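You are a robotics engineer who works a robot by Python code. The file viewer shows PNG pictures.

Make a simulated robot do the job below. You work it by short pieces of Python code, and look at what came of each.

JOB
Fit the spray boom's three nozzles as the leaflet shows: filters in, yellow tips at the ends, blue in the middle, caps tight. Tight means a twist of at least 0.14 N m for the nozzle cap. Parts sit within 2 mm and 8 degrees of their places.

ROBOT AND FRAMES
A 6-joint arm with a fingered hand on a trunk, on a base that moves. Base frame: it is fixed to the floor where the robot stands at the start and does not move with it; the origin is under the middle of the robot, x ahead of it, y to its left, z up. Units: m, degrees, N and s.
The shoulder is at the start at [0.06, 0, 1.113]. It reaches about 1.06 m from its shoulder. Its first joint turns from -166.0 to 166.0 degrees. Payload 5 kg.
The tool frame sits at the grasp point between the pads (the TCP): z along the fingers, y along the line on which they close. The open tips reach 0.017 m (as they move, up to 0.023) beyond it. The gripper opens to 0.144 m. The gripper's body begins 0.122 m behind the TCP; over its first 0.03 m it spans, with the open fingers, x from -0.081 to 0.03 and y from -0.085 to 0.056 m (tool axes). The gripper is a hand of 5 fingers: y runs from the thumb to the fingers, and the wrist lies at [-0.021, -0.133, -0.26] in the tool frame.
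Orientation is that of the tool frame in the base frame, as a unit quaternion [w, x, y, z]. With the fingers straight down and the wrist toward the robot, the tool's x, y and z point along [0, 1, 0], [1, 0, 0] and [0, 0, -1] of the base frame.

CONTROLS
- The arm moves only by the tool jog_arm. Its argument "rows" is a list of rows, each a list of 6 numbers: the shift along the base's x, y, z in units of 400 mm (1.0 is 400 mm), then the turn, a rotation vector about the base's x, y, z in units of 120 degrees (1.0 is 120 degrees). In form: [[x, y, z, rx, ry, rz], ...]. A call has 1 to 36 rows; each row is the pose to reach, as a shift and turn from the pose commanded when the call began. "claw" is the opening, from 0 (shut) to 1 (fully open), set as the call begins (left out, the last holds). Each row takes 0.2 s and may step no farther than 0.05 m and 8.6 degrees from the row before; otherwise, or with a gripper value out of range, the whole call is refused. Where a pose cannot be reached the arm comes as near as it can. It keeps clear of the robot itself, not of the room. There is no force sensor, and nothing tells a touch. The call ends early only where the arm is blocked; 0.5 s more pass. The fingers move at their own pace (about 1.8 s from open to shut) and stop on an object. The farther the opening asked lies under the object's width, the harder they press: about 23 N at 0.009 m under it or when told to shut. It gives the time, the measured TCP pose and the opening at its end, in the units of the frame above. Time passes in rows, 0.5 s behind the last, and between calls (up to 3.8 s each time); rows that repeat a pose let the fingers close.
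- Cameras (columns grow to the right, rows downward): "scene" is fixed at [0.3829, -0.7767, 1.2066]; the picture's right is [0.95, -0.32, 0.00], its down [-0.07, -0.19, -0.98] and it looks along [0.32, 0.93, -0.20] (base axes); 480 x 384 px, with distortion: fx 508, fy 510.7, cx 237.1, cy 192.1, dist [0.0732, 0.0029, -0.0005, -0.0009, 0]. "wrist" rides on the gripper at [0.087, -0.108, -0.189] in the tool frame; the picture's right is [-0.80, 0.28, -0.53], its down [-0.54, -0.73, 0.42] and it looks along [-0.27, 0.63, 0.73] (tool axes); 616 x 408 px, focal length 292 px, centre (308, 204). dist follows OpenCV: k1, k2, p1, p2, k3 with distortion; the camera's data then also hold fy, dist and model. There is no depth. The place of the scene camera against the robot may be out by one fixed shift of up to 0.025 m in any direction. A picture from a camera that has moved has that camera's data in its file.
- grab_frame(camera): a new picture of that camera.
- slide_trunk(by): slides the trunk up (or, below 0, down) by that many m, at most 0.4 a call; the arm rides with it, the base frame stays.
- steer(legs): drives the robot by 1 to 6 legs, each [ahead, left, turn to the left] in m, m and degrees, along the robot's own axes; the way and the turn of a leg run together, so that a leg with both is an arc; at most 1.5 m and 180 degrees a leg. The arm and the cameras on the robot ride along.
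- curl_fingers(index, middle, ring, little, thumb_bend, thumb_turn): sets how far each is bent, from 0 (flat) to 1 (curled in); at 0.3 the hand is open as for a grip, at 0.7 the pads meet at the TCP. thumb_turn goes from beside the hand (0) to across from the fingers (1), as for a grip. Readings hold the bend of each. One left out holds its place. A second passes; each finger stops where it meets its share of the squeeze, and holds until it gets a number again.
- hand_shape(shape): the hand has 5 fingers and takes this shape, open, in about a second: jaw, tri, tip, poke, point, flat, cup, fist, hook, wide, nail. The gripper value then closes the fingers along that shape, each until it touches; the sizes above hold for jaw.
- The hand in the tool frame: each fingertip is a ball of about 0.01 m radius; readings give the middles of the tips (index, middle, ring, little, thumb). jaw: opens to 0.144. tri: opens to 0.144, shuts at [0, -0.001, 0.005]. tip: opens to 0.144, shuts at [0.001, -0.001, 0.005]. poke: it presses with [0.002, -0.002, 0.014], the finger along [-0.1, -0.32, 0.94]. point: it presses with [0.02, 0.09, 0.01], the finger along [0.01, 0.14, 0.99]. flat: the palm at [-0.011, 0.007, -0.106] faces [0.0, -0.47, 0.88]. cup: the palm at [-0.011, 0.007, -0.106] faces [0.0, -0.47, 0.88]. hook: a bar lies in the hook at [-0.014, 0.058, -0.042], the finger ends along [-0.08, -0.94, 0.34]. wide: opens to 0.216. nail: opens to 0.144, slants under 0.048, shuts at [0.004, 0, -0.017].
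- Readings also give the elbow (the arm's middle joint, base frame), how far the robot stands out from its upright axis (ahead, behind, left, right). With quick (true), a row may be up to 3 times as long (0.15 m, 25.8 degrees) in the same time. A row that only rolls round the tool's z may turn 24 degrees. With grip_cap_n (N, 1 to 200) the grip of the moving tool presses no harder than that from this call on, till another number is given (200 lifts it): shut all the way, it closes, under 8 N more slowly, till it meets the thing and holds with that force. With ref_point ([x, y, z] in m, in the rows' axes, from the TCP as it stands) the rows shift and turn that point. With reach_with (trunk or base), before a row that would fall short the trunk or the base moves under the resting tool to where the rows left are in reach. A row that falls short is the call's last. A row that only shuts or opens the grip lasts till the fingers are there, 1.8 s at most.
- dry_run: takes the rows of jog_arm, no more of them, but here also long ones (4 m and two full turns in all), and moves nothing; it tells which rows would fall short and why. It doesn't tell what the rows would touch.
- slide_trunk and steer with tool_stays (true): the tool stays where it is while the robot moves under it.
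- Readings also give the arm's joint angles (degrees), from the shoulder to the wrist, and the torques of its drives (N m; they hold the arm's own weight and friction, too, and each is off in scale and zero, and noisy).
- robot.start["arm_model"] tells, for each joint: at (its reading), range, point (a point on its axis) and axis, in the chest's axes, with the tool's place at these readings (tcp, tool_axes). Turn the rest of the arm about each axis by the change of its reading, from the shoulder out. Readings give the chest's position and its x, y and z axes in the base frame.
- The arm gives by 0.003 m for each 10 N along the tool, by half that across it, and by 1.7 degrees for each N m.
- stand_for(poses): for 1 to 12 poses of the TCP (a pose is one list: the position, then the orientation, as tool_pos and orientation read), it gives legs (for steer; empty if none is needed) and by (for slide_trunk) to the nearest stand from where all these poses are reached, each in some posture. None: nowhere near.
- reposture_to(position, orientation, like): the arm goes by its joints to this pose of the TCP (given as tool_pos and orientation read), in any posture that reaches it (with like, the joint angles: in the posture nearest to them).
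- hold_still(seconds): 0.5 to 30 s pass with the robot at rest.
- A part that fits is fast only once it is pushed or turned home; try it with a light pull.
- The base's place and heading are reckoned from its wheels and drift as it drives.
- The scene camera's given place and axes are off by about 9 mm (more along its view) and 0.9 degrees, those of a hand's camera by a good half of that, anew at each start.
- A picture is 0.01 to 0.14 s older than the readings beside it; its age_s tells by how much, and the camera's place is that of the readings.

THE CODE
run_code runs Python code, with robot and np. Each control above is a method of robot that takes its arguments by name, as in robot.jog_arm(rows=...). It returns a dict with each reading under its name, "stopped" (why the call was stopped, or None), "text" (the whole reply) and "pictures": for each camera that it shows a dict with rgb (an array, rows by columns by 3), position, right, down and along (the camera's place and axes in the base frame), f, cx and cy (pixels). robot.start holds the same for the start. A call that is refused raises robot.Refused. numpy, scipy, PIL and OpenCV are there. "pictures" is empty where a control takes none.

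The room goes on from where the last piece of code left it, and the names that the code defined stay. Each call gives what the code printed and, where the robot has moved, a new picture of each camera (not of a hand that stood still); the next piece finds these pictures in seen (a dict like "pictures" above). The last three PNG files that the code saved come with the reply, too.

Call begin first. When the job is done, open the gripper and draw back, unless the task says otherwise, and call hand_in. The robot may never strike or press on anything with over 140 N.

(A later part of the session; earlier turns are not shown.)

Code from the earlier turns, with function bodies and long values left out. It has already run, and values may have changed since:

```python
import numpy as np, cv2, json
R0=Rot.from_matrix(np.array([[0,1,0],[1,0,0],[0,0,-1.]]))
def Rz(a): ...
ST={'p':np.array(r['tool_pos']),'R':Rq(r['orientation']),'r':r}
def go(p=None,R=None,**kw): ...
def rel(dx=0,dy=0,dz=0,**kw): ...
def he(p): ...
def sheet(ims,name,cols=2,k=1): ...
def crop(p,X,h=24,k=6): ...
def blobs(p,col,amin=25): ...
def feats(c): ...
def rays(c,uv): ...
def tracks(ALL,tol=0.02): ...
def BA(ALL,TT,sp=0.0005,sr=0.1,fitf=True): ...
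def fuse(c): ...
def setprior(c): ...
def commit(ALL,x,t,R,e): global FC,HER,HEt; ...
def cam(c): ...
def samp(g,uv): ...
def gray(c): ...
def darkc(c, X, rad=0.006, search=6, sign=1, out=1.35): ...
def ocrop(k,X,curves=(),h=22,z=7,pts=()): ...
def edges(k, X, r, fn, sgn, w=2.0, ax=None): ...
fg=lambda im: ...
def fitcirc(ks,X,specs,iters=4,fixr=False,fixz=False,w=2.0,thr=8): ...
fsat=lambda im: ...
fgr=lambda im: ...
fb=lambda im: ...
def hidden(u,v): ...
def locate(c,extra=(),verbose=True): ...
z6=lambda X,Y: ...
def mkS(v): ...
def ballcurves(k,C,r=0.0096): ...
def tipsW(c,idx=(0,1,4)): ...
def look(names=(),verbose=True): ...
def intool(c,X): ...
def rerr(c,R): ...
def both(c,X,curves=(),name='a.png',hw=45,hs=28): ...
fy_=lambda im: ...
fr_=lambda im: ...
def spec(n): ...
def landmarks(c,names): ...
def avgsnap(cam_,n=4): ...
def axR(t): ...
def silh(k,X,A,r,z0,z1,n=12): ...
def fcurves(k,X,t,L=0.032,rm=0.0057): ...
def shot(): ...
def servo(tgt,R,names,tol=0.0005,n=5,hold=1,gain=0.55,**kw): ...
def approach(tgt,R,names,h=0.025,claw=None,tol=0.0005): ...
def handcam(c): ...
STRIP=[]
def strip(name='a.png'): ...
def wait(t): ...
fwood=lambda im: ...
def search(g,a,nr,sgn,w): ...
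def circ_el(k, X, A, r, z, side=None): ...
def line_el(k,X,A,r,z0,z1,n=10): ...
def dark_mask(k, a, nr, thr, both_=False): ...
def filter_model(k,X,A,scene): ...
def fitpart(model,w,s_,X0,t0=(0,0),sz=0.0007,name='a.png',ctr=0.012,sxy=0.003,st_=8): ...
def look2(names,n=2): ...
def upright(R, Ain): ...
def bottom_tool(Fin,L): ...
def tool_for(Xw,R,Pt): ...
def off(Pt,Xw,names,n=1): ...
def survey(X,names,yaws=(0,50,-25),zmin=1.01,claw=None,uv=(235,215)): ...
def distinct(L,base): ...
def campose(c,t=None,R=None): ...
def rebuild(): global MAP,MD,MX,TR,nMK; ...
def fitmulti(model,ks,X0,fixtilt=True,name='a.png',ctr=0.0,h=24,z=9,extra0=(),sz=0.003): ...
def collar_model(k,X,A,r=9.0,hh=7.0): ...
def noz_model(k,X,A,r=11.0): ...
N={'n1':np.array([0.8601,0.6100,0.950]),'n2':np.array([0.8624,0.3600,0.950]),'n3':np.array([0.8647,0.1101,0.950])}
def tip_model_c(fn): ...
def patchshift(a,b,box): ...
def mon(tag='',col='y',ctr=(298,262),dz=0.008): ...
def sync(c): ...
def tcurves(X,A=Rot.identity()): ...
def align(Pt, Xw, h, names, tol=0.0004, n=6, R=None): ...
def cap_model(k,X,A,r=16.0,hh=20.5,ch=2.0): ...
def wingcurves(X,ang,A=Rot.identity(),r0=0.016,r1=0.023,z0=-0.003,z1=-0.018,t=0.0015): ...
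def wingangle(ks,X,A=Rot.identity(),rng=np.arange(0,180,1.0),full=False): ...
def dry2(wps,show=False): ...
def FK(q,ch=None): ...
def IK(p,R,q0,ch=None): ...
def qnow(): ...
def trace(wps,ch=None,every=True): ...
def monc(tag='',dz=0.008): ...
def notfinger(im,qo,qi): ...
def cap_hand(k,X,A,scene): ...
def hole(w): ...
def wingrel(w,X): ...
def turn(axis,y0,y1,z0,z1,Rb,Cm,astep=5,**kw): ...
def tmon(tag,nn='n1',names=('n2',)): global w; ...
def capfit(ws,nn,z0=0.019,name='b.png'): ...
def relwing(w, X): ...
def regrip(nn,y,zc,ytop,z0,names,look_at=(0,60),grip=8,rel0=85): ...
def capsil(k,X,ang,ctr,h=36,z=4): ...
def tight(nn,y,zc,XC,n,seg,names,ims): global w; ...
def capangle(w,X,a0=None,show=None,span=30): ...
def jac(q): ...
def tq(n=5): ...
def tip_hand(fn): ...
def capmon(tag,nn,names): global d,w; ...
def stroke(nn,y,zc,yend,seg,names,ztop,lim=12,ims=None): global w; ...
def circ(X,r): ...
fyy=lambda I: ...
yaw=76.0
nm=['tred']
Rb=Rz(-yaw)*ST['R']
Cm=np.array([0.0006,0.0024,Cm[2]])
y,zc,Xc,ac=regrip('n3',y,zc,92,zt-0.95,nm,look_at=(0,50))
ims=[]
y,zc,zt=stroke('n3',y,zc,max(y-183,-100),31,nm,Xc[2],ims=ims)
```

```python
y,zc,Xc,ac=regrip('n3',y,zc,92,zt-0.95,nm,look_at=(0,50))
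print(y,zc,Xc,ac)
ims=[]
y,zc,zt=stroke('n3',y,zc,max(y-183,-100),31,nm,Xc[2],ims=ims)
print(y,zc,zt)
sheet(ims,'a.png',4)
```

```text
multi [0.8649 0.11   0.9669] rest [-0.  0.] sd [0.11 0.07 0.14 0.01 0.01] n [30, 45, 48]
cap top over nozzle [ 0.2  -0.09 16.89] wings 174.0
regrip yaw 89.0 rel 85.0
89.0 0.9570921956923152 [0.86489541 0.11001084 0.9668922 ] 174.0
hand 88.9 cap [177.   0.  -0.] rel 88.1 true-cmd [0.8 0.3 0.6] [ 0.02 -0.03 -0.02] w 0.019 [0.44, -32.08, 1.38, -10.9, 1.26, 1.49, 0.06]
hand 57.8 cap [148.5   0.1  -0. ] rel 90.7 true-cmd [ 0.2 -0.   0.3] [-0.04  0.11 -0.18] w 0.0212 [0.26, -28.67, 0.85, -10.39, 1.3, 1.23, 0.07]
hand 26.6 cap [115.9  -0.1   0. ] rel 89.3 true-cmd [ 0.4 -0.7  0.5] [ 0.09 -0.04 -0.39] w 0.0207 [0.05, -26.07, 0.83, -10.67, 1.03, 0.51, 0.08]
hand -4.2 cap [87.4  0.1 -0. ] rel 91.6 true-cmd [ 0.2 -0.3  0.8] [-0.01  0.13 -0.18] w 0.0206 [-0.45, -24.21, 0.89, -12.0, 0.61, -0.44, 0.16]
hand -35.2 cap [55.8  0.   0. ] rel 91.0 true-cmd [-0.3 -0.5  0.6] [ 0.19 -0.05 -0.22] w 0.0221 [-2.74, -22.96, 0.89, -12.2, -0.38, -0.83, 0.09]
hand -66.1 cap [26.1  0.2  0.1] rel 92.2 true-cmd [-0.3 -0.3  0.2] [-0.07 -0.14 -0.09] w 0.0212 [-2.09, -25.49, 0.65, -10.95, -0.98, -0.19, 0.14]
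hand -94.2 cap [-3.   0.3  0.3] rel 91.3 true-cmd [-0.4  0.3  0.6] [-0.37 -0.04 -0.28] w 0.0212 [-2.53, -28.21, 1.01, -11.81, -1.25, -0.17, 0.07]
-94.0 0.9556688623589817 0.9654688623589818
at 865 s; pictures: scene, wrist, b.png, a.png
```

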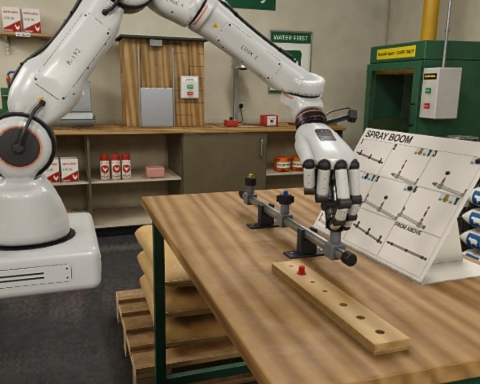

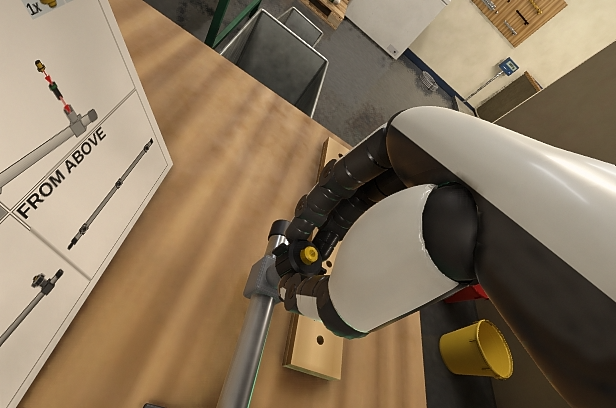

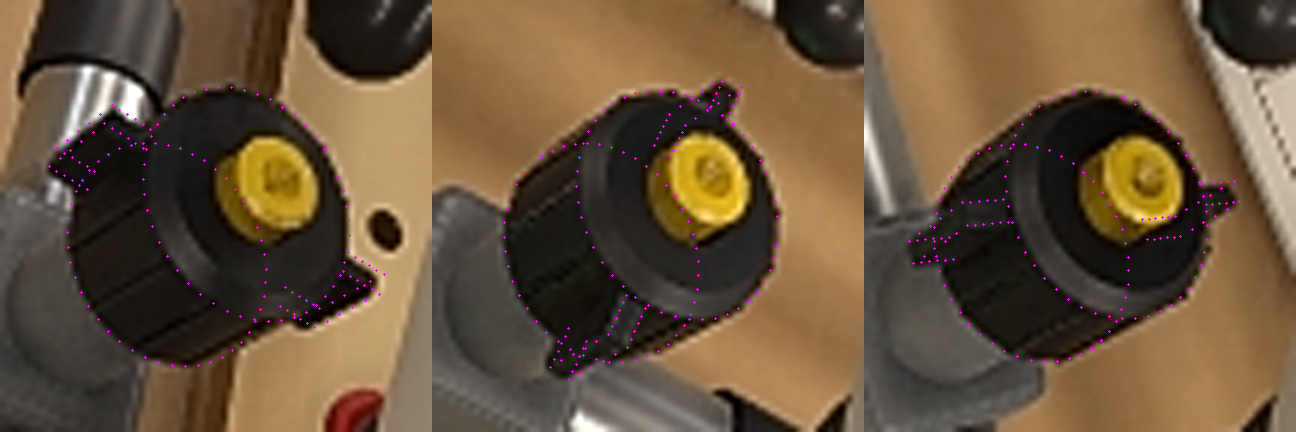

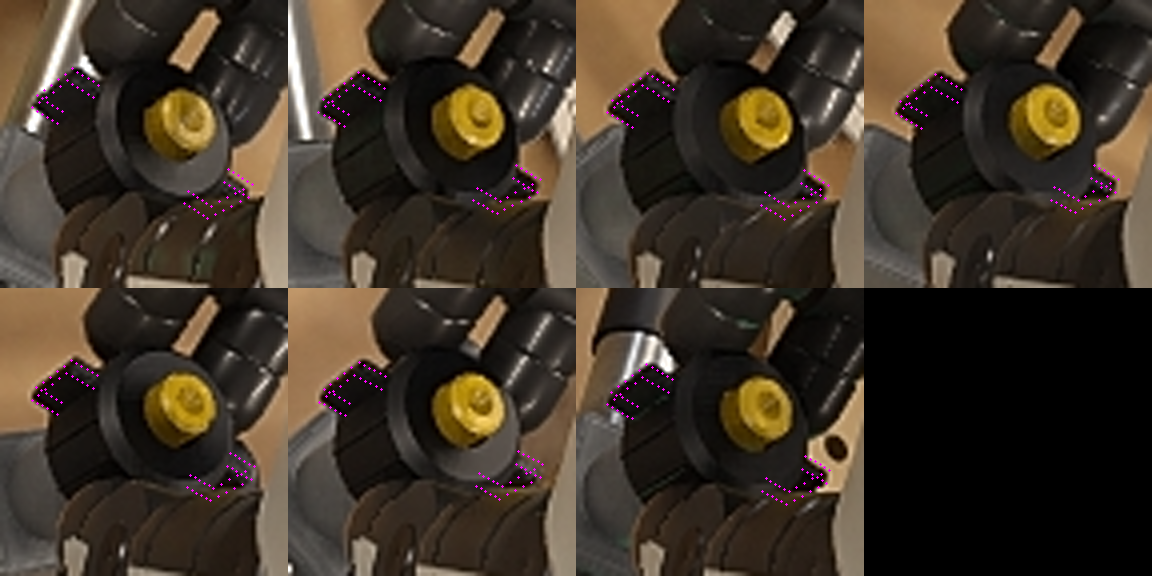

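```python
y,zc,Xc,ac=regrip('n3',y,zc,92,zt-0.95,nm,look_at=(0,50))
print(y,zc,Xc,ac)
ims=[]
y,zc,zt=stroke('n3',y,zc,max(y-183,-100),17,nm,Xc[2],ims=ims)
print(y,zc,zt)
sheet(ims,'a.png',6)
```

```text
multi [0.8649 0.1099 0.9653] rest [-0.  0.] sd [0.1  0.07 0.13 0.01 0.01] n [28, 43, 46]
cap top over nozzle [ 0.22 -0.16 15.33] wings 174.0
regrip yaw 89.0 rel 85.0
89.0 0.9555317356152669 [0.86491575 0.10994491 0.96533174] 174.0
hand 88.6 cap [177.4  -0.1  -0.1] rel 88.8 true-cmd [-0.5  0.4  0.5] [ 0.16  0.26 -0.31] w 0.0222 [0.97, -33.11, 0.66, -10.95, 1.12, 1.29, 0.07]
hand 71.8 cap [163.1   0.2  -0. ] rel 91.2 true-cmd [-0.3  0.7  0.2] [ 0.28  0.19 -0.13] w 0.0219 [2.02, -30.45, 0.62, -10.96, 1.15, 0.82, 0.0]
hand 54.7 cap [144.4   0.2   0.1] rel 89.8 true-cmd [0.3 0.5 0.7] [ 0.16  0.16 -0.31] w 0.0216 [1.99, -28.39, 0.76, -11.26, 1.13, 0.37, -0.02]
hand 38.0 cap [128.3  -0.1  -0.1] rel 90.3 true-cmd [0.1 0.2 0.8] [ 0.16  0.21 -0.02] w 0.0218 [0.93, -26.49, 1.18, -11.31, 1.04, 0.4, 0.03]
hand 20.8 cap [112.1  -0.1   0.1] rel 91.3 true-cmd [0.1 0.4 0.6] [ 0.06  0.07 -0.22] w 0.0218 [0.63, -25.02, 0.59, -10.47, 0.72, 0.28, 0.08]
hand 3.9 cap [95.  -0.   0.1] rel 91.1 true-cmd [0.6 0.5 0.8] [ 0.14  0.1  -0.07] w 0.0219 [0.14, -25.21, 1.21, -12.28, 0.6, -0.23, 0.08]
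hand -13.3 cap [77.8  0.1 -0. ] rel 91.1 true-cmd [0.3 0.1 0.8] [ 0.17 -0.31 -0.27] w 0.0222 [0.99, -24.03, 0.63, -11.91, -0.01, -1.45, -0.03]
hand -30.1 cap [63.1  0.2 -0. ] rel 93.2 true-cmd [0.5 0.4 0.8] [ 0.02 -0.14 -0.11] w 0.0222 [-0.89, -23.32, 0.93, -11.22, -0.33, -0.59, 0.07]
hand -47.1 cap [46.9  0.3 -0.1] rel 94.0 true-cmd [0.5 0.1 0.8] [ 0.32 -0.13 -0.11] w 0.0222 [-1.61, -24.0, 0.84, -11.67, -0.72, -0.02, 0.05]
hand -64.2 cap [28.4  0.2  0. ] rel 92.6 true-cmd [ 0.8 -0.1  0.7] [-0.22 -0.22 -0.17] w 0.0222 [-0.85, -24.85, 0.79, -11.24, -1.05, 0.08, 0.02]
hand -81.1 cap [11.3  0.2 -0. ] rel 92.4 true-cmd [ 0.5 -0.6  0.4] [ 0.19 -0.03 -0.14] w 0.0222 [-1.33, -26.2, 0.9, -10.35, -0.81, 0.42, -0.12]
hand -93.8 cap [ 2.1  0.2 -0.1] rel 95.9 true-cmd [ 0.7 -0.3  0.8] [ 0.05 -0.15  0.2 ] w 0.0222 [-1.68, -28.2, 0.48, -10.15, -0.96, 0.64, 0.05]
-94.0 0.9541084022819338 0.9639084022819339
at 892 s; pictures: scene, wrist, b.png, a.png
```

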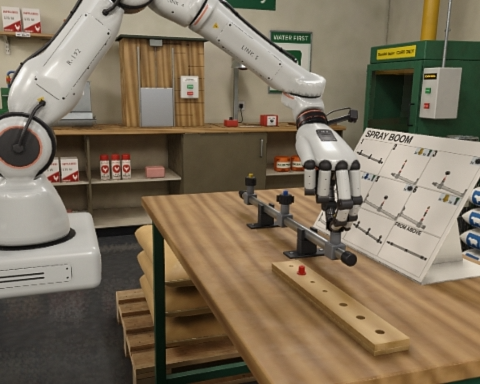

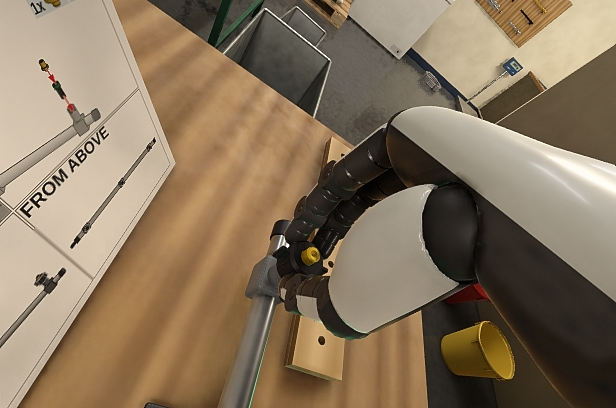

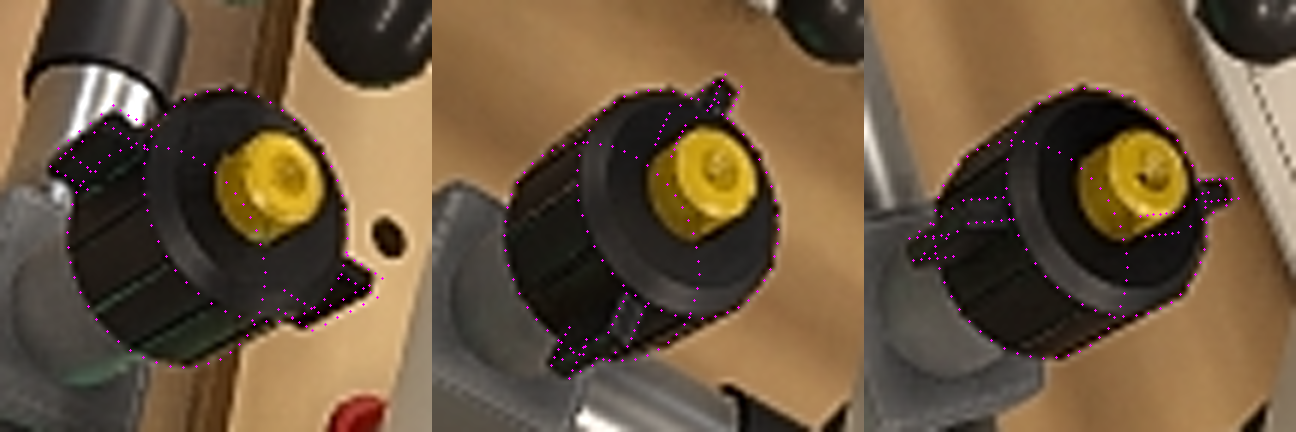

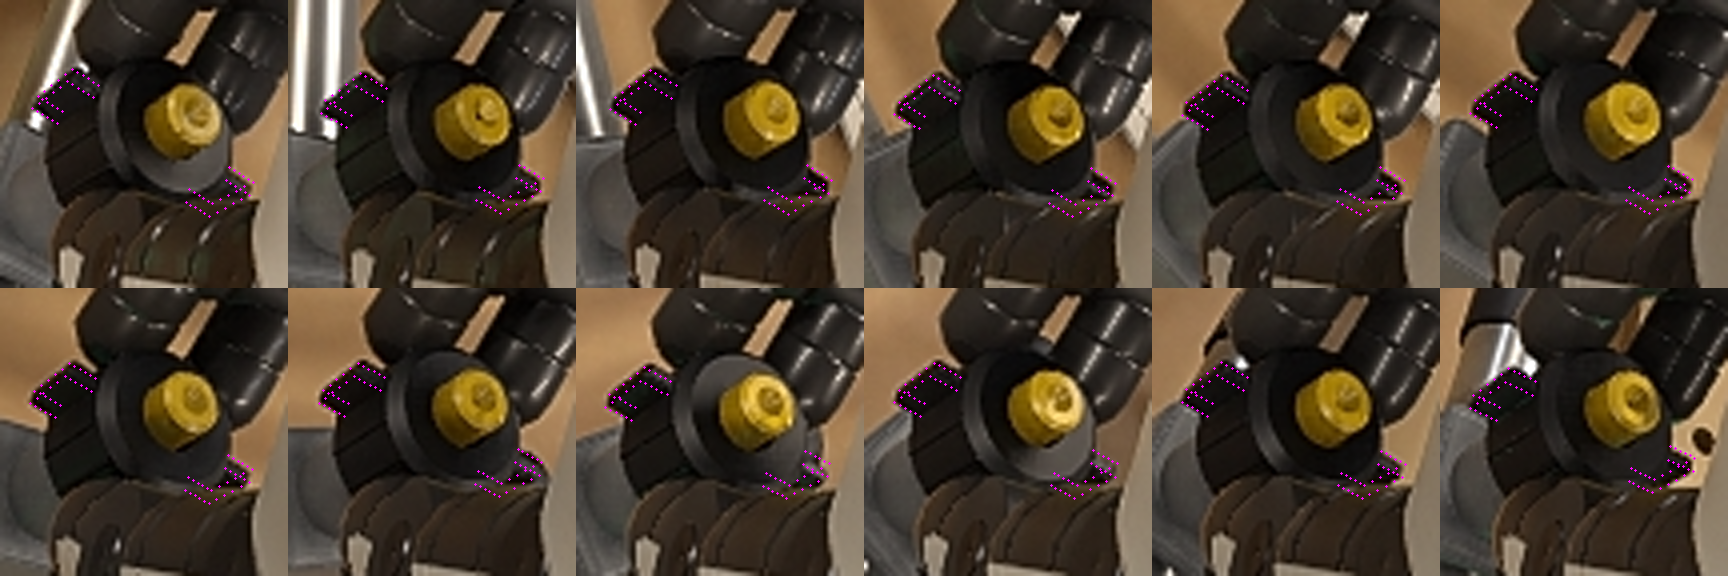

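```python
y,zc,Xc,ac=regrip('n3',y,zc,92,zt-0.95,nm,look_at=(0,50),grip=16,rel0=88)
print(y,zc,Xc,ac)
XC=np.r_[N['n3'][:2],0.9638]
ims=[]
y=tight('n3',y,zc,XC,12,6,nm,ims)
print(y)
sheet(ims,'a.png',6)
```

```text
multi [0.865 0.11  0.964] rest [-0. -0.] sd [0.12 0.08 0.16 0.01 0.01] n [28, 43, 46]
cap top over nozzle [ 0.35 -0.08 13.95] wings 179.0
regrip yaw 91.0 rel 88.0
91.0 0.954153691088249 [0.86504966 0.11002314 0.96395369] 179.0
hand 85.1 cap [182.4   0.   -0.2] rel 97.3 yaw give [0.16 0.16 0.14] w 0.0211 [[13.1, 21.7, 5.3], [-13.0, 19.6, 6.1], [-0.6, -20.8, 4.3]] [-0.42, -32.46, 0.58, -11.04, 1.71, 1.46, 0.08]
hand 79.1 cap [177.3   0.1  -0.1] rel 98.3 yaw give [0.05 0.14 0.09] w 0.0212 [[12.3, 20.9, 5.1], [-11.9, 20.4, 5.7], [-0.6, -20.8, 4.3]] [-0.14, -32.54, 0.36, -12.49, 2.13, 1.25, 0.11]
hand 73.2 cap [172.5   0.3  -0.4] rel 99.2 yaw give [0.06 0.25 0.25] w 0.0211 [[12.3, 20.9, 5.1], [-11.9, 20.4, 5.7], [-0.6, -20.8, 4.3]] [0.77, -32.77, 0.56, -12.59, 2.07, 0.85, 0.04]
hand 67.3 cap [165.7   0.2  -0.4] rel 98.3 yaw give [0.08 0.12 0.37] w 0.0215 [[12.3, 20.9, 5.1], [-12.0, 19.8, 5.8], [-0.6, -20.8, 4.3]] [1.9, -31.85, 0.93, -11.71, 1.82, 0.97, 0.14]
hand 61.5 cap [165.5  -0.   -0.2] rel 104.0 yaw give [0.1  0.08 0.49] w 0.0216 [[12.7, 19.7, 5.0], [-12.2, 20.8, 6.3], [-2.9, -21.1, 4.1]] [1.65, -31.18, 0.9, -12.54, 1.89, 0.99, 0.24]
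hand 55.5 cap [165.5   0.1  -0.1] rel 110.0 yaw give [0.1  0.08 0.55] w 0.0207 [[12.7, 20.9, 4.4], [-12.5, 19.6, 6.6], [-2.0, -20.7, 4.4]] [1.44, -30.34, 0.72, -10.12, 1.31, 1.62, 0.41]
hand 49.1 cap [164.8  -0.2  -0. ] rel 115.7 yaw give [ 0.08 -0.1   0.14] w 0.0207 [[12.7, 20.9, 4.4], [-13.6, 19.1, 4.9], [-3.1, -21.3, 4.3]] [1.06, -28.23, 0.85, -9.63, 1.18, 1.52, 0.48]
hand 43.5 cap [164.4  -0.2  -0. ] rel 121.0 yaw give [ 0.03 -0.3   0.47] w 0.0207 [[12.7, 20.9, 4.4], [-12.4, 20.4, 6.4], [-5.9, -21.0, 3.5]] [1.16, -27.56, 0.73, -9.87, 1.29, 1.29, 0.52]
hand 37.7 cap [164.4   0.   -0. ] rel 126.6 yaw give [0.33 0.25 0.74] w 0.0216 [[12.0, 20.3, 4.6], [-11.5, 20.8, 5.1], [1.0, -20.9, 3.4]] [1.75, -27.45, 0.86, -12.02, 1.38, 0.12, 0.25]
37.0
at 913 s; pictures: scene, wrist, b.png, a.png
```

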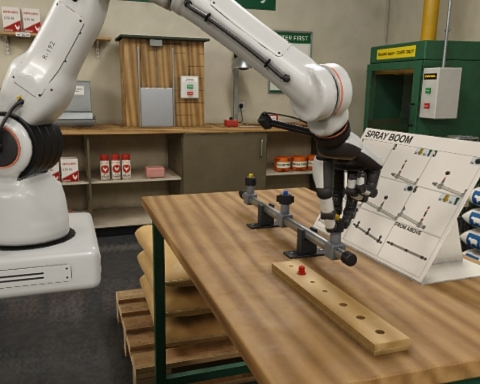

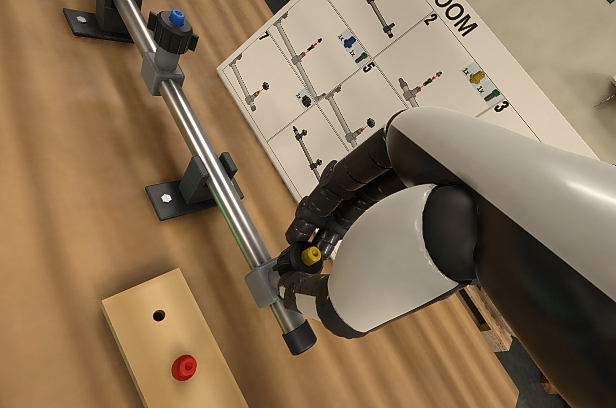

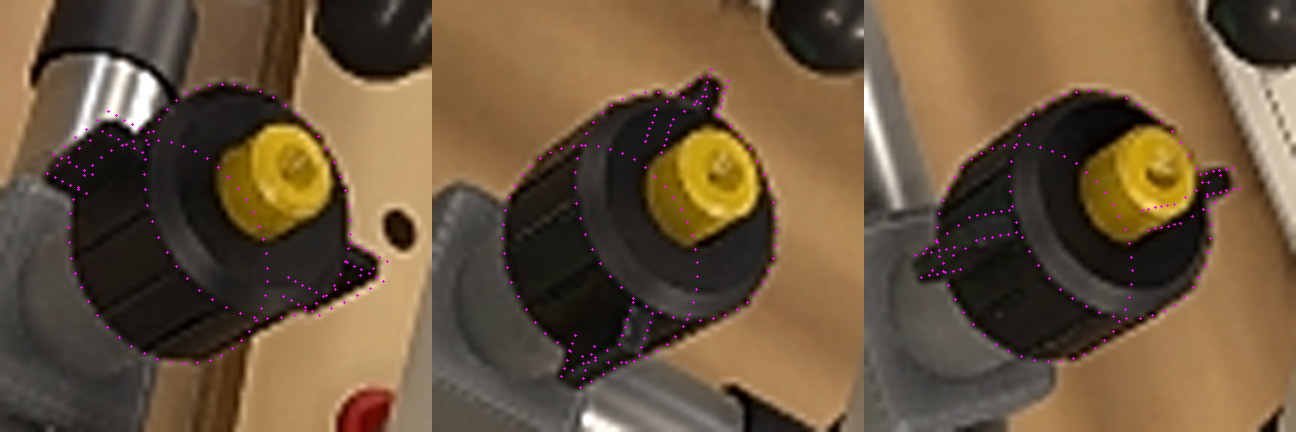

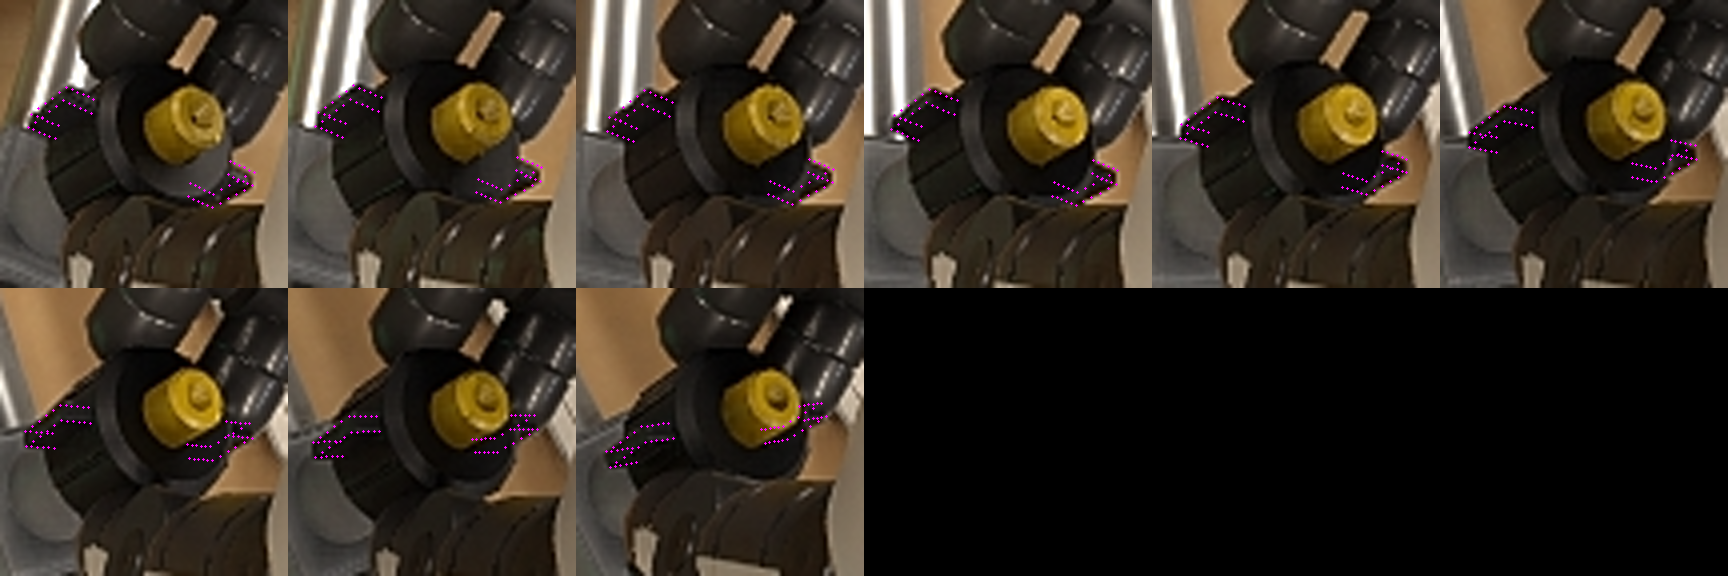

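```python
tL=tq(8); J=jac(qnow())
go(claw=0.47,hold=4)
tO=tq(8)
print('wrench at 16N',np.round(np.linalg.solve(J.T,tL[0]-tO[0]),2))
y,zc,Xc,ac=regrip('n3',y,zc,92,0.0138,nm,look_at=(50,),grip=22,rel0=82)
print(y,zc,Xc,ac)
ims=[]
y=tight('n3',y,zc,XC,5,5,nm,ims)
tL=tq(10); J=jac(qnow())
r1=ST['r']
go(claw=0.47,hold=5)
tO=tq(10)
print('wrench at 22N',np.round(np.linalg.solve(J.T,tL[0]-tO[0]),2),'cond',np.linalg.cond(J))
```

```text
t 919.7 pos [0.8616, 0.1067, 0.96] err mm [-1.3 -1.3  0.3] rot err [ 0.31  0.19 -0.22] w 0.0674 stop None
wrench at 16N [-0.95 -3.63  0.88  0.15 -0.24 -0.4 ]
multi [0.8649 0.11   0.9639] rest [ 0. -0.] sd [0.44 0.09 0.49 0.01 0.01] n [43, 41]
cap top over nozzle [ 0.16 -0.09 13.93] wings 163.0
regrip yaw 81.0 rel 82.0
81.0 0.9541331321341343 [0.86485936 0.11000866 0.96393313] 163.0
hand 76.2 cap [167.1   0.1  -0.3] rel 90.9 yaw give [-0.1   0.37  0.21] w 0.0219 [[13.7, 20.3, 5.1], [-13.0, 20.6, 5.0], [-0.5, -21.1, 4.4]] [-0.25, -34.65, 0.9, -11.96, 2.1, 2.01, 0.09]
hand 70.9 cap [166.2  -0.   -0.1] rel 95.3 yaw give [ 0.15  0.31 -0.05] w 0.0215 [[13.7, 20.3, 5.1], [-13.0, 20.6, 5.0], [-2.7, -20.1, 3.6]] [-0.35, -34.47, 0.97, -12.72, 2.38, 1.67, 0.11]
hand 66.5 cap [165.6  -0.1  -0.2] rel 99.0 yaw give [0.02 0.17 0.57] w 0.0209 [[14.4, 20.4, 4.6], [-13.0, 20.6, 5.0], [-2.7, -20.1, 3.6]] [-0.03, -33.32, 0.68, -12.88, 2.51, 1.16, 0.16]
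hand 61.6 cap [165.2   0.2  -0.1] rel 103.6 yaw give [0.02 0.17 0.66] w 0.02 [[13.1, 19.0, 5.3], [-13.0, 20.6, 5.0], [-5.5, -20.4, 4.0]] [0.47, -31.98, 0.68, -13.76, 2.38, 0.86, 0.24]
hand 57.0 cap [165.   -0.1  -0. ] rel 108.0 yaw give [0.05 0.21 1.  ] w 0.0206 [[13.3, 19.1, 4.8], [-13.1, 22.3, 5.3], [-5.5, -20.4, 4.0]] [1.72, -31.9, 0.41, -14.07, 2.44, 0.26, 0.22]
t 943.3 pos [0.8637, 0.1074, 0.9603] err mm [ 0.  -0.1  0.7] rot err [-0.07  0.26 -0.18] w 0.068 stop None
wrench at 22N [ 2.93 -3.09  3.4  -0.05 -0.31 -0.73] cond 10.883606382734861
at 948 s; pictures: scene, wrist, b.png
```

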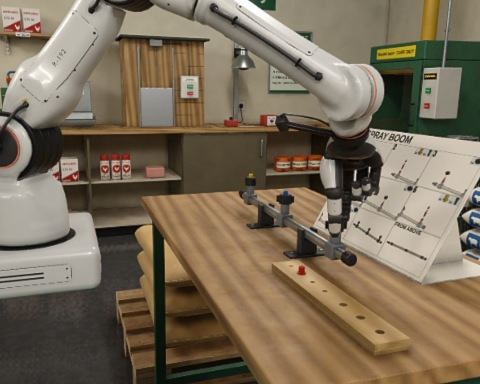

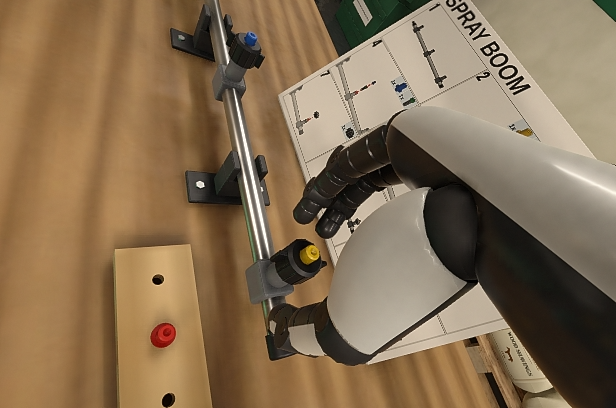

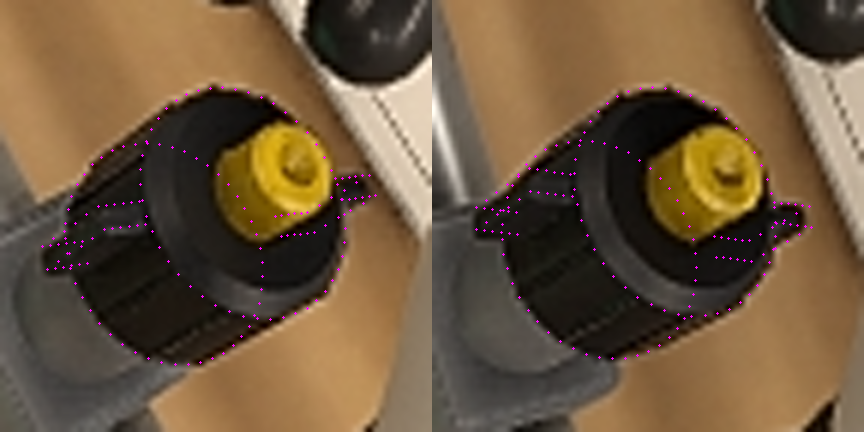

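```python
rel(0,0,0.065)
res={}
for nn,yw in (('n3',(55,20,-10)),('n2',(-10,20,55)),('n1',(55,25,0))):
    ws=survey(np.r_[N[nn][:2],0.96],[],yaws=yw,zmin=1.025)
    print(nn); res[nn]=(capfit(ws,nn,z0=0.0139,name=nn+'.png'),ws)
```

```text
t 949.2 pos [0.8625, 0.1083, 1.0268] err mm [-1.2  0.8  2.2] rot err [-0.13  0.04 -0.22] w 0.068 stop None
locate n 231 corr [ 0.66 -0.71  0.71  0.14 -0.    0.02] sd [0.11 0.11 0.13] med 0.18 true-cmd mm [ 0.5 -1.9  1.2]
locate n 309 corr [ 0.42 -0.47 -0.12  0.05  0.    0.02] sd [0.1  0.08 0.13] med 0.21 true-cmd mm [-0.  -0.9  1.3]
locate n 341 corr [ 0.26 -0.31  0.96 -0.02 -0.1  -0.01] sd [0.09 0.06 0.12] med 0.2 true-cmd mm [-0.8  0.2  1.6]
n3
multi [0.8649 0.1101 0.9635] rest [ 0. -0.] sd [0.18 0.08 0.27 0.01 0.01] n [32, 43, 43]
cap top over nozzle [ 0.17  0.04 13.52] wings 165.0
locate n 263 corr [-0.49  0.49  0.33  0.05 -0.02  0.06] sd [0.1  0.07 0.09] med 0.19 true-cmd mm [0.2 1.8 1.1]
locate n 259 corr [ 0.68 -0.32  0.26  0.05 -0.03  0.04] sd [0.1  0.07 0.08] med 0.23 true-cmd mm [ 0.6 -0.5  1.7]
locate n 130 corr [ 0.78  0.23  0.41  0.07 -0.02  0.14] sd [0.16 0.1  0.14] med 0.2 true-cmd mm [ 0.3 -1.4  1.8]
n2
multi [0.8622 0.36   0.9638] rest [0. 0.] sd [0.17 0.07 0.28 0.01 0.01] n [43, 40, 31]
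cap top over nozzle [-0.16 -0.05 13.8 ] wings 150.0
locate n 122 corr [ 0.48  0.28  0.29 -0.02  0.02 -0.03] sd [0.1  0.08 0.13] med 0.19 true-cmd mm [0.9 0.1 1. ]
locate n 170 corr [ 0.51  0.33  1.07  0.05 -0.03 -0.01] sd [0.08 0.1  0.12] med 0.28 true-cmd mm [-1.1 -1.1  1.5]
locate n 509 corr [ 0.14  0.09  0.58 -0.01 -0.05 -0.03] sd [0.07 0.06 0.11] med 0.28 true-cmd mm [ 0.4 -0.6  1.8]
n1
multi [0.8598 0.6101 0.9643] rest [ 0. -0.] sd [0.23 0.1  0.36 0.01 0.01] n [28, 31, 35]
cap top over nozzle [-0.25  0.07 14.26] wings 117.0
at 964 s; pictures: scene, wrist, n3.png, n2.png, n1.png
```

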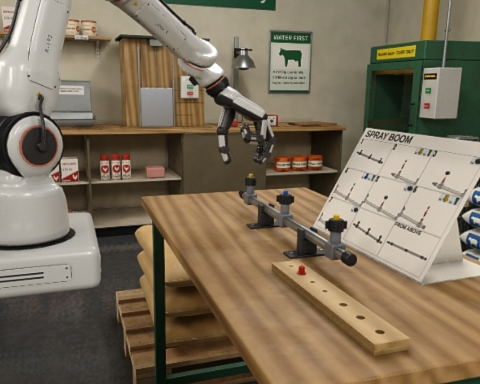

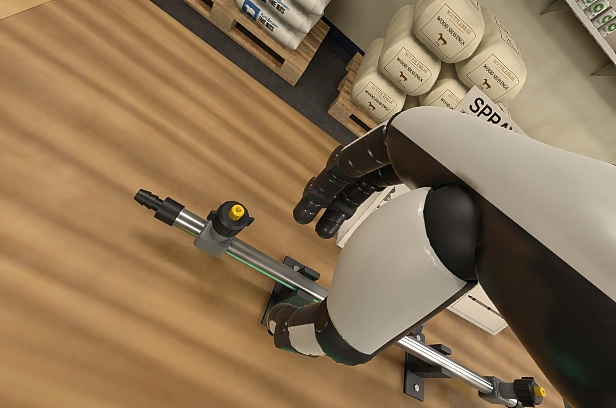

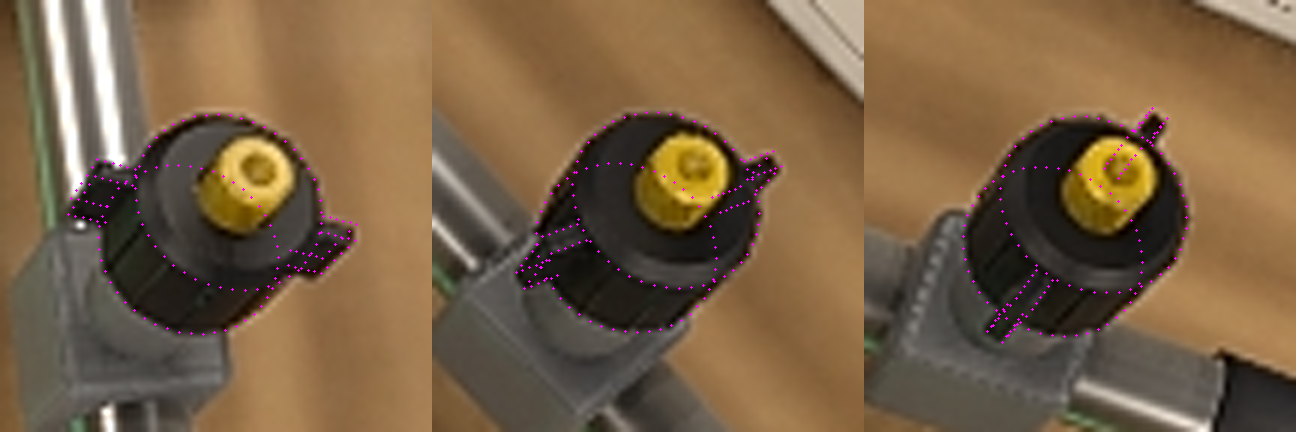

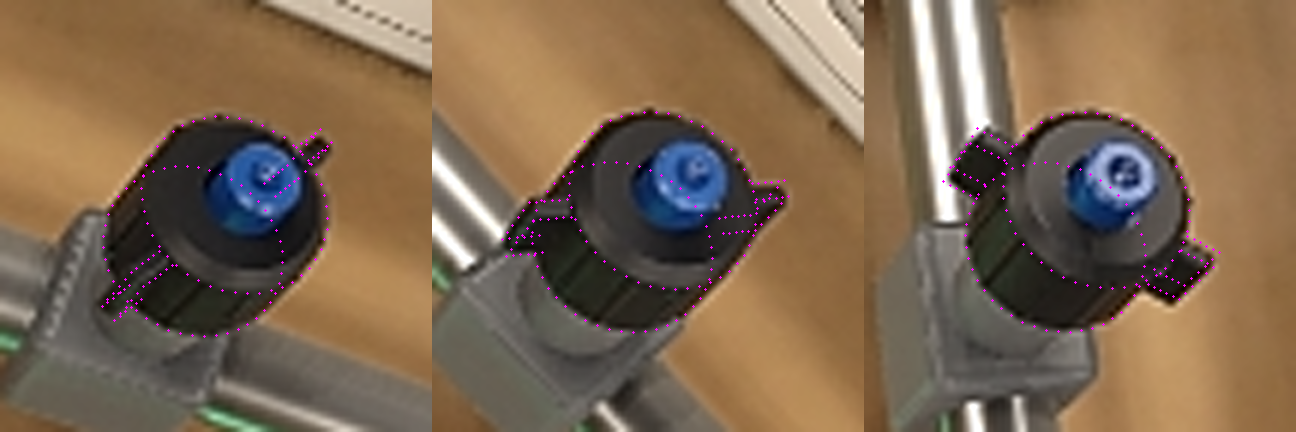

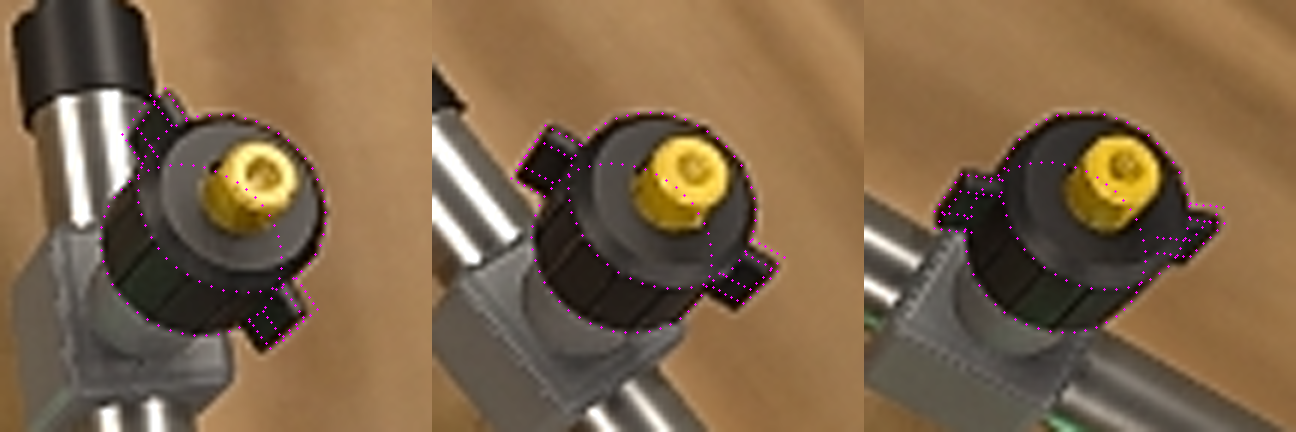

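```python
y=34.0
Rg=Rz(y)*Rb
zc=0.9541
pt=tool_for(np.r_[N['n1'][:2],zc],Rg,Cm)
trace([(pt+[0,0,0.06],Rg),(pt,Rg),(pt,Rz(5)*Rb)])
go(pt+[0,0,0.06],Rg,claw=0.47,hold=1)
go(pt,Rg,step=0.012,hold=2)
XC=np.r_[N['n1'][:2],0.9638]
w=look([]); print('open',capangle(w,XC,115))
go(claw=0,grip_cap_n=22,hold=5)
ims=[]
y=tight('n1',y,zc,XC,6,5,[],ims)
tL=tq(10); J=jac(qnow())
go(claw=0.47,hold=5)
tO=tq(10)
print('wrench at 22N',np.round(np.linalg.solve(J.T,tL[0]-tO[0]),2),'cond',np.linalg.cond(J))
w=look([]); print('open',capangle(w,XC,115))
sheet(ims,'a.png',6)
```

```text
[0.858 0.608 1.02 ] yaw 34 [-28.  19. 100.   4.  24. -20.] res 0.0 min j6 24 wrist [0.75 0.51 1.27]
[0.858 0.608 0.96 ] yaw 34 [-28.  23. 103.  11.  16. -23.] res 0.0 min j6 16 wrist [0.75 0.51 1.21]
[0.858 0.608 0.96 ] yaw 5 [-36.  24. 102. -57.  31.  63.] res 0.0 min j6 16 wrist [0.71 0.57 1.21]
t 965.5 pos [0.8576, 0.6076, 1.02] err mm [-0.6 -0.4  0.4] rot err [-0.02  0.19 -0.2 ] w 0.0679 stop None
t 966.9 pos [0.8578, 0.6064, 0.9602] err mm [-0.4 -1.6  0.6] rot err [ 0.03  0.29 -0.2 ] w 0.0679 stop None
locate n 130 corr [ 0.69 -0.39  0.27 -0.04  0.04  0.04] sd [0.1  0.08 0.15] med 0.25 true-cmd mm [ 0.4 -2.   0.8]
open [117.54173125   0.1201539    0.11656785]
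t 971.5 pos [0.8578, 0.6066, 0.96] err mm [-0.4 -1.4  0.4] rot err [ 0.03  0.29 -0.2 ] w 0.0218 stop None
hand 29.0 cap [116.8   0.1  -0.1] rel 87.8 yaw give [-0.24  0.05  0.05] w 0.0214 [[13.1, 20.4, 5.2], [-12.1, 20.4, 4.3], [-0.1, -21.2, 4.4]] [-1.48, -29.04, 1.27, -13.6, 0.15, -2.04, 0.22]
hand 24.1 cap [116.6  -0.1  -0. ] rel 92.5 yaw give [0.16 0.13 0.08] w 0.0216 [[13.1, 20.4, 5.2], [-12.1, 20.4, 4.3], [-3.0, -20.0, 4.0]] [-0.09, -29.2, 0.63, -13.53, -0.18, -2.06, 0.15]
hand 19.4 cap [116.3  -0.    0. ] rel 96.9 yaw give [0.02 0.25 0.39] w 0.0215 [[12.9, 19.8, 5.0], [-12.1, 20.4, 4.3], [-4.3, -19.7, 2.8]] [0.33, -28.41, 0.95, -13.77, -0.24, -1.53, 0.26]
hand 14.6 cap [115.8  -0.2   0.2] rel 101.2 yaw give [-0.18 -0.11  0.61] w 0.021 [[12.9, 19.8, 5.0], [-12.1, 20.4, 4.3], [-4.3, -19.7, 2.8]] [1.75, -28.32, 0.91, -14.02, -0.48, -0.99, 0.35]
hand 10.1 cap [115.2   0.    0.2] rel 105.1 yaw give [-0.    0.01  1.1 ] w 0.0209 [[13.8, 18.8, 5.4], [-12.4, 20.9, 4.6], [-3.8, -21.4, 3.3]] [1.86, -28.87, 0.92, -14.15, -0.71, -0.86, 0.42]
hand 5.2 cap [115.   -0.1   0.1] rel 109.9 yaw give [-0.11  0.14  1.18] w 0.0208 [[13.1, 20.3, 4.9], [-12.2, 22.1, 4.6], [-3.8, -21.4, 3.3]] [2.7, -28.37, 0.71, -12.71, -0.87, 0.06, 0.49]
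t 983.8 pos [0.8582, 0.6098, 0.9614] err mm [0.8 0.6 1.8] rot err [-0.21  0.17 -0.03] w 0.0673 stop None
wrench at 22N [ 0.31  5.86  0.95 -0.32 -0.21 -0.48] cond 14.416722293665156
locate n 404 corr [-0.1  -0.01  0.04  0.01 -0.04  0.05] sd [0.06 0.05 0.1 ] med 0.28 true-cmd mm [0.6 0.3 1.5]
open [115.31997504  -0.07453892   0.2130618 ]
at 989 s; pictures: scene, wrist, a.png
```

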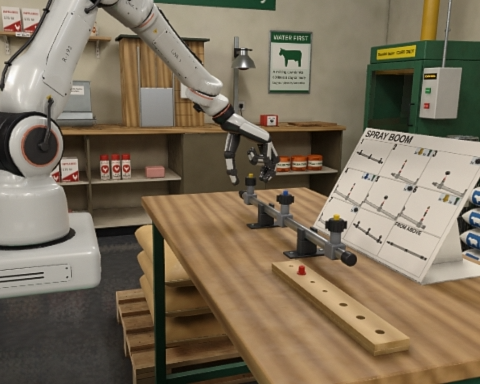

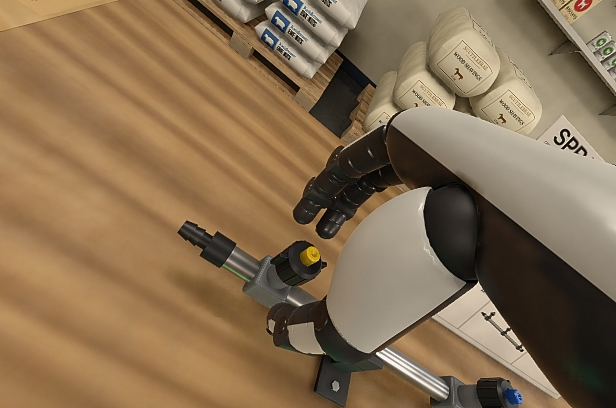

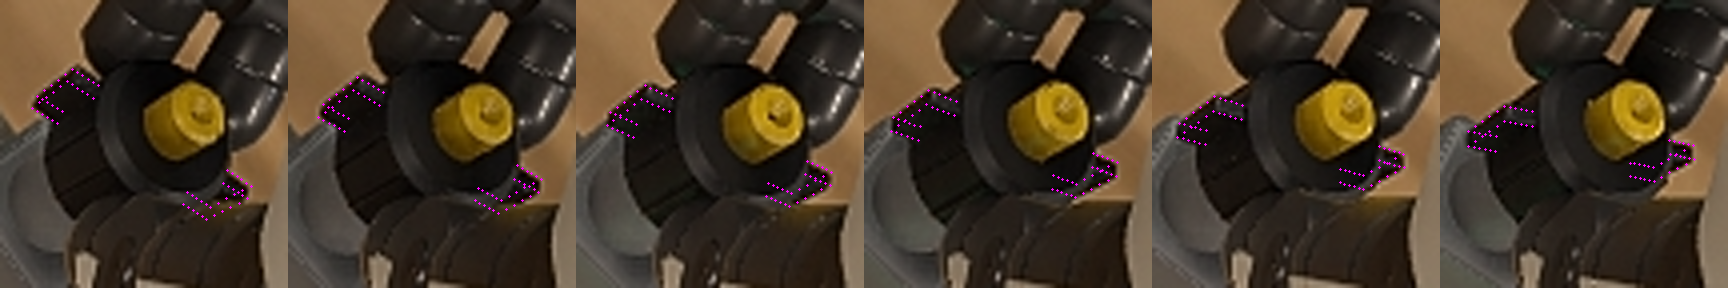

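```python
go(ST['p']+[0,0,0.09],step=0.015)
go(np.array([0.66,0.33,1.12]),Rz(10)*R0,step=0.035)
go(claw=1.0,grip_cap_n=200,hold=4)
s_=avgsnap('scene',6)
from PIL import Image
I=Image.fromarray(s_['rgb']).crop((220,110,480,370)).resize((1040,1040),Image.BICUBIC); I.save('a.png')
```

```text
t 990.5 pos [0.8553, 0.6097, 1.0514] err mm [-2.1  0.5  1.8] rot err [-0.21  0.17 -0.03] w 0.0673 stop None
t 993.5 pos [0.6588, 0.3288, 1.1212] err mm [-1.2 -1.2  1.2] rot err [-0.16 -0.01 -0.02] w 0.0673 stop None
t 999.5 pos [0.6588, 0.3287, 1.1213] err mm [-1.2 -1.3  1.3] rot err [-0.16 -0.01 -0.02] w 0.1367 stop None
at 1003 s; pictures: scene, wrist, a.png
```

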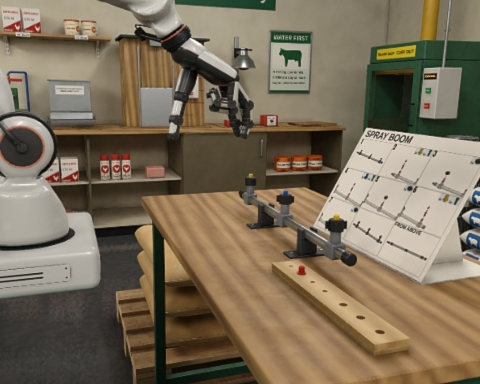

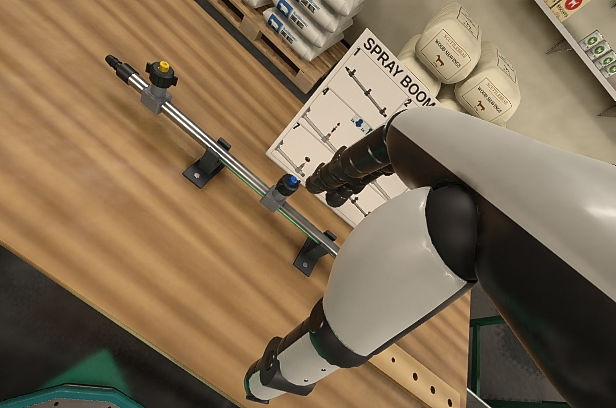

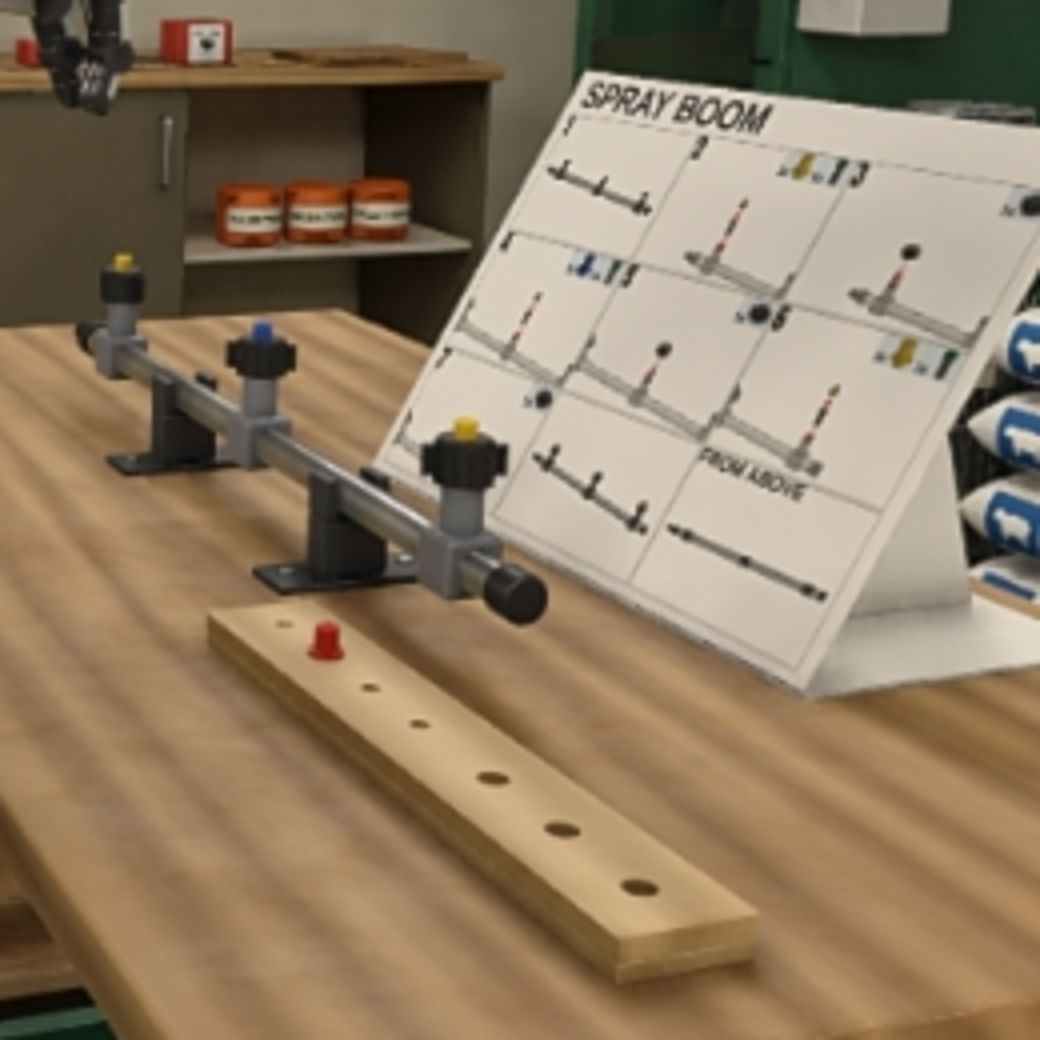

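Request:
hand_in()

```text
Handed in.
```

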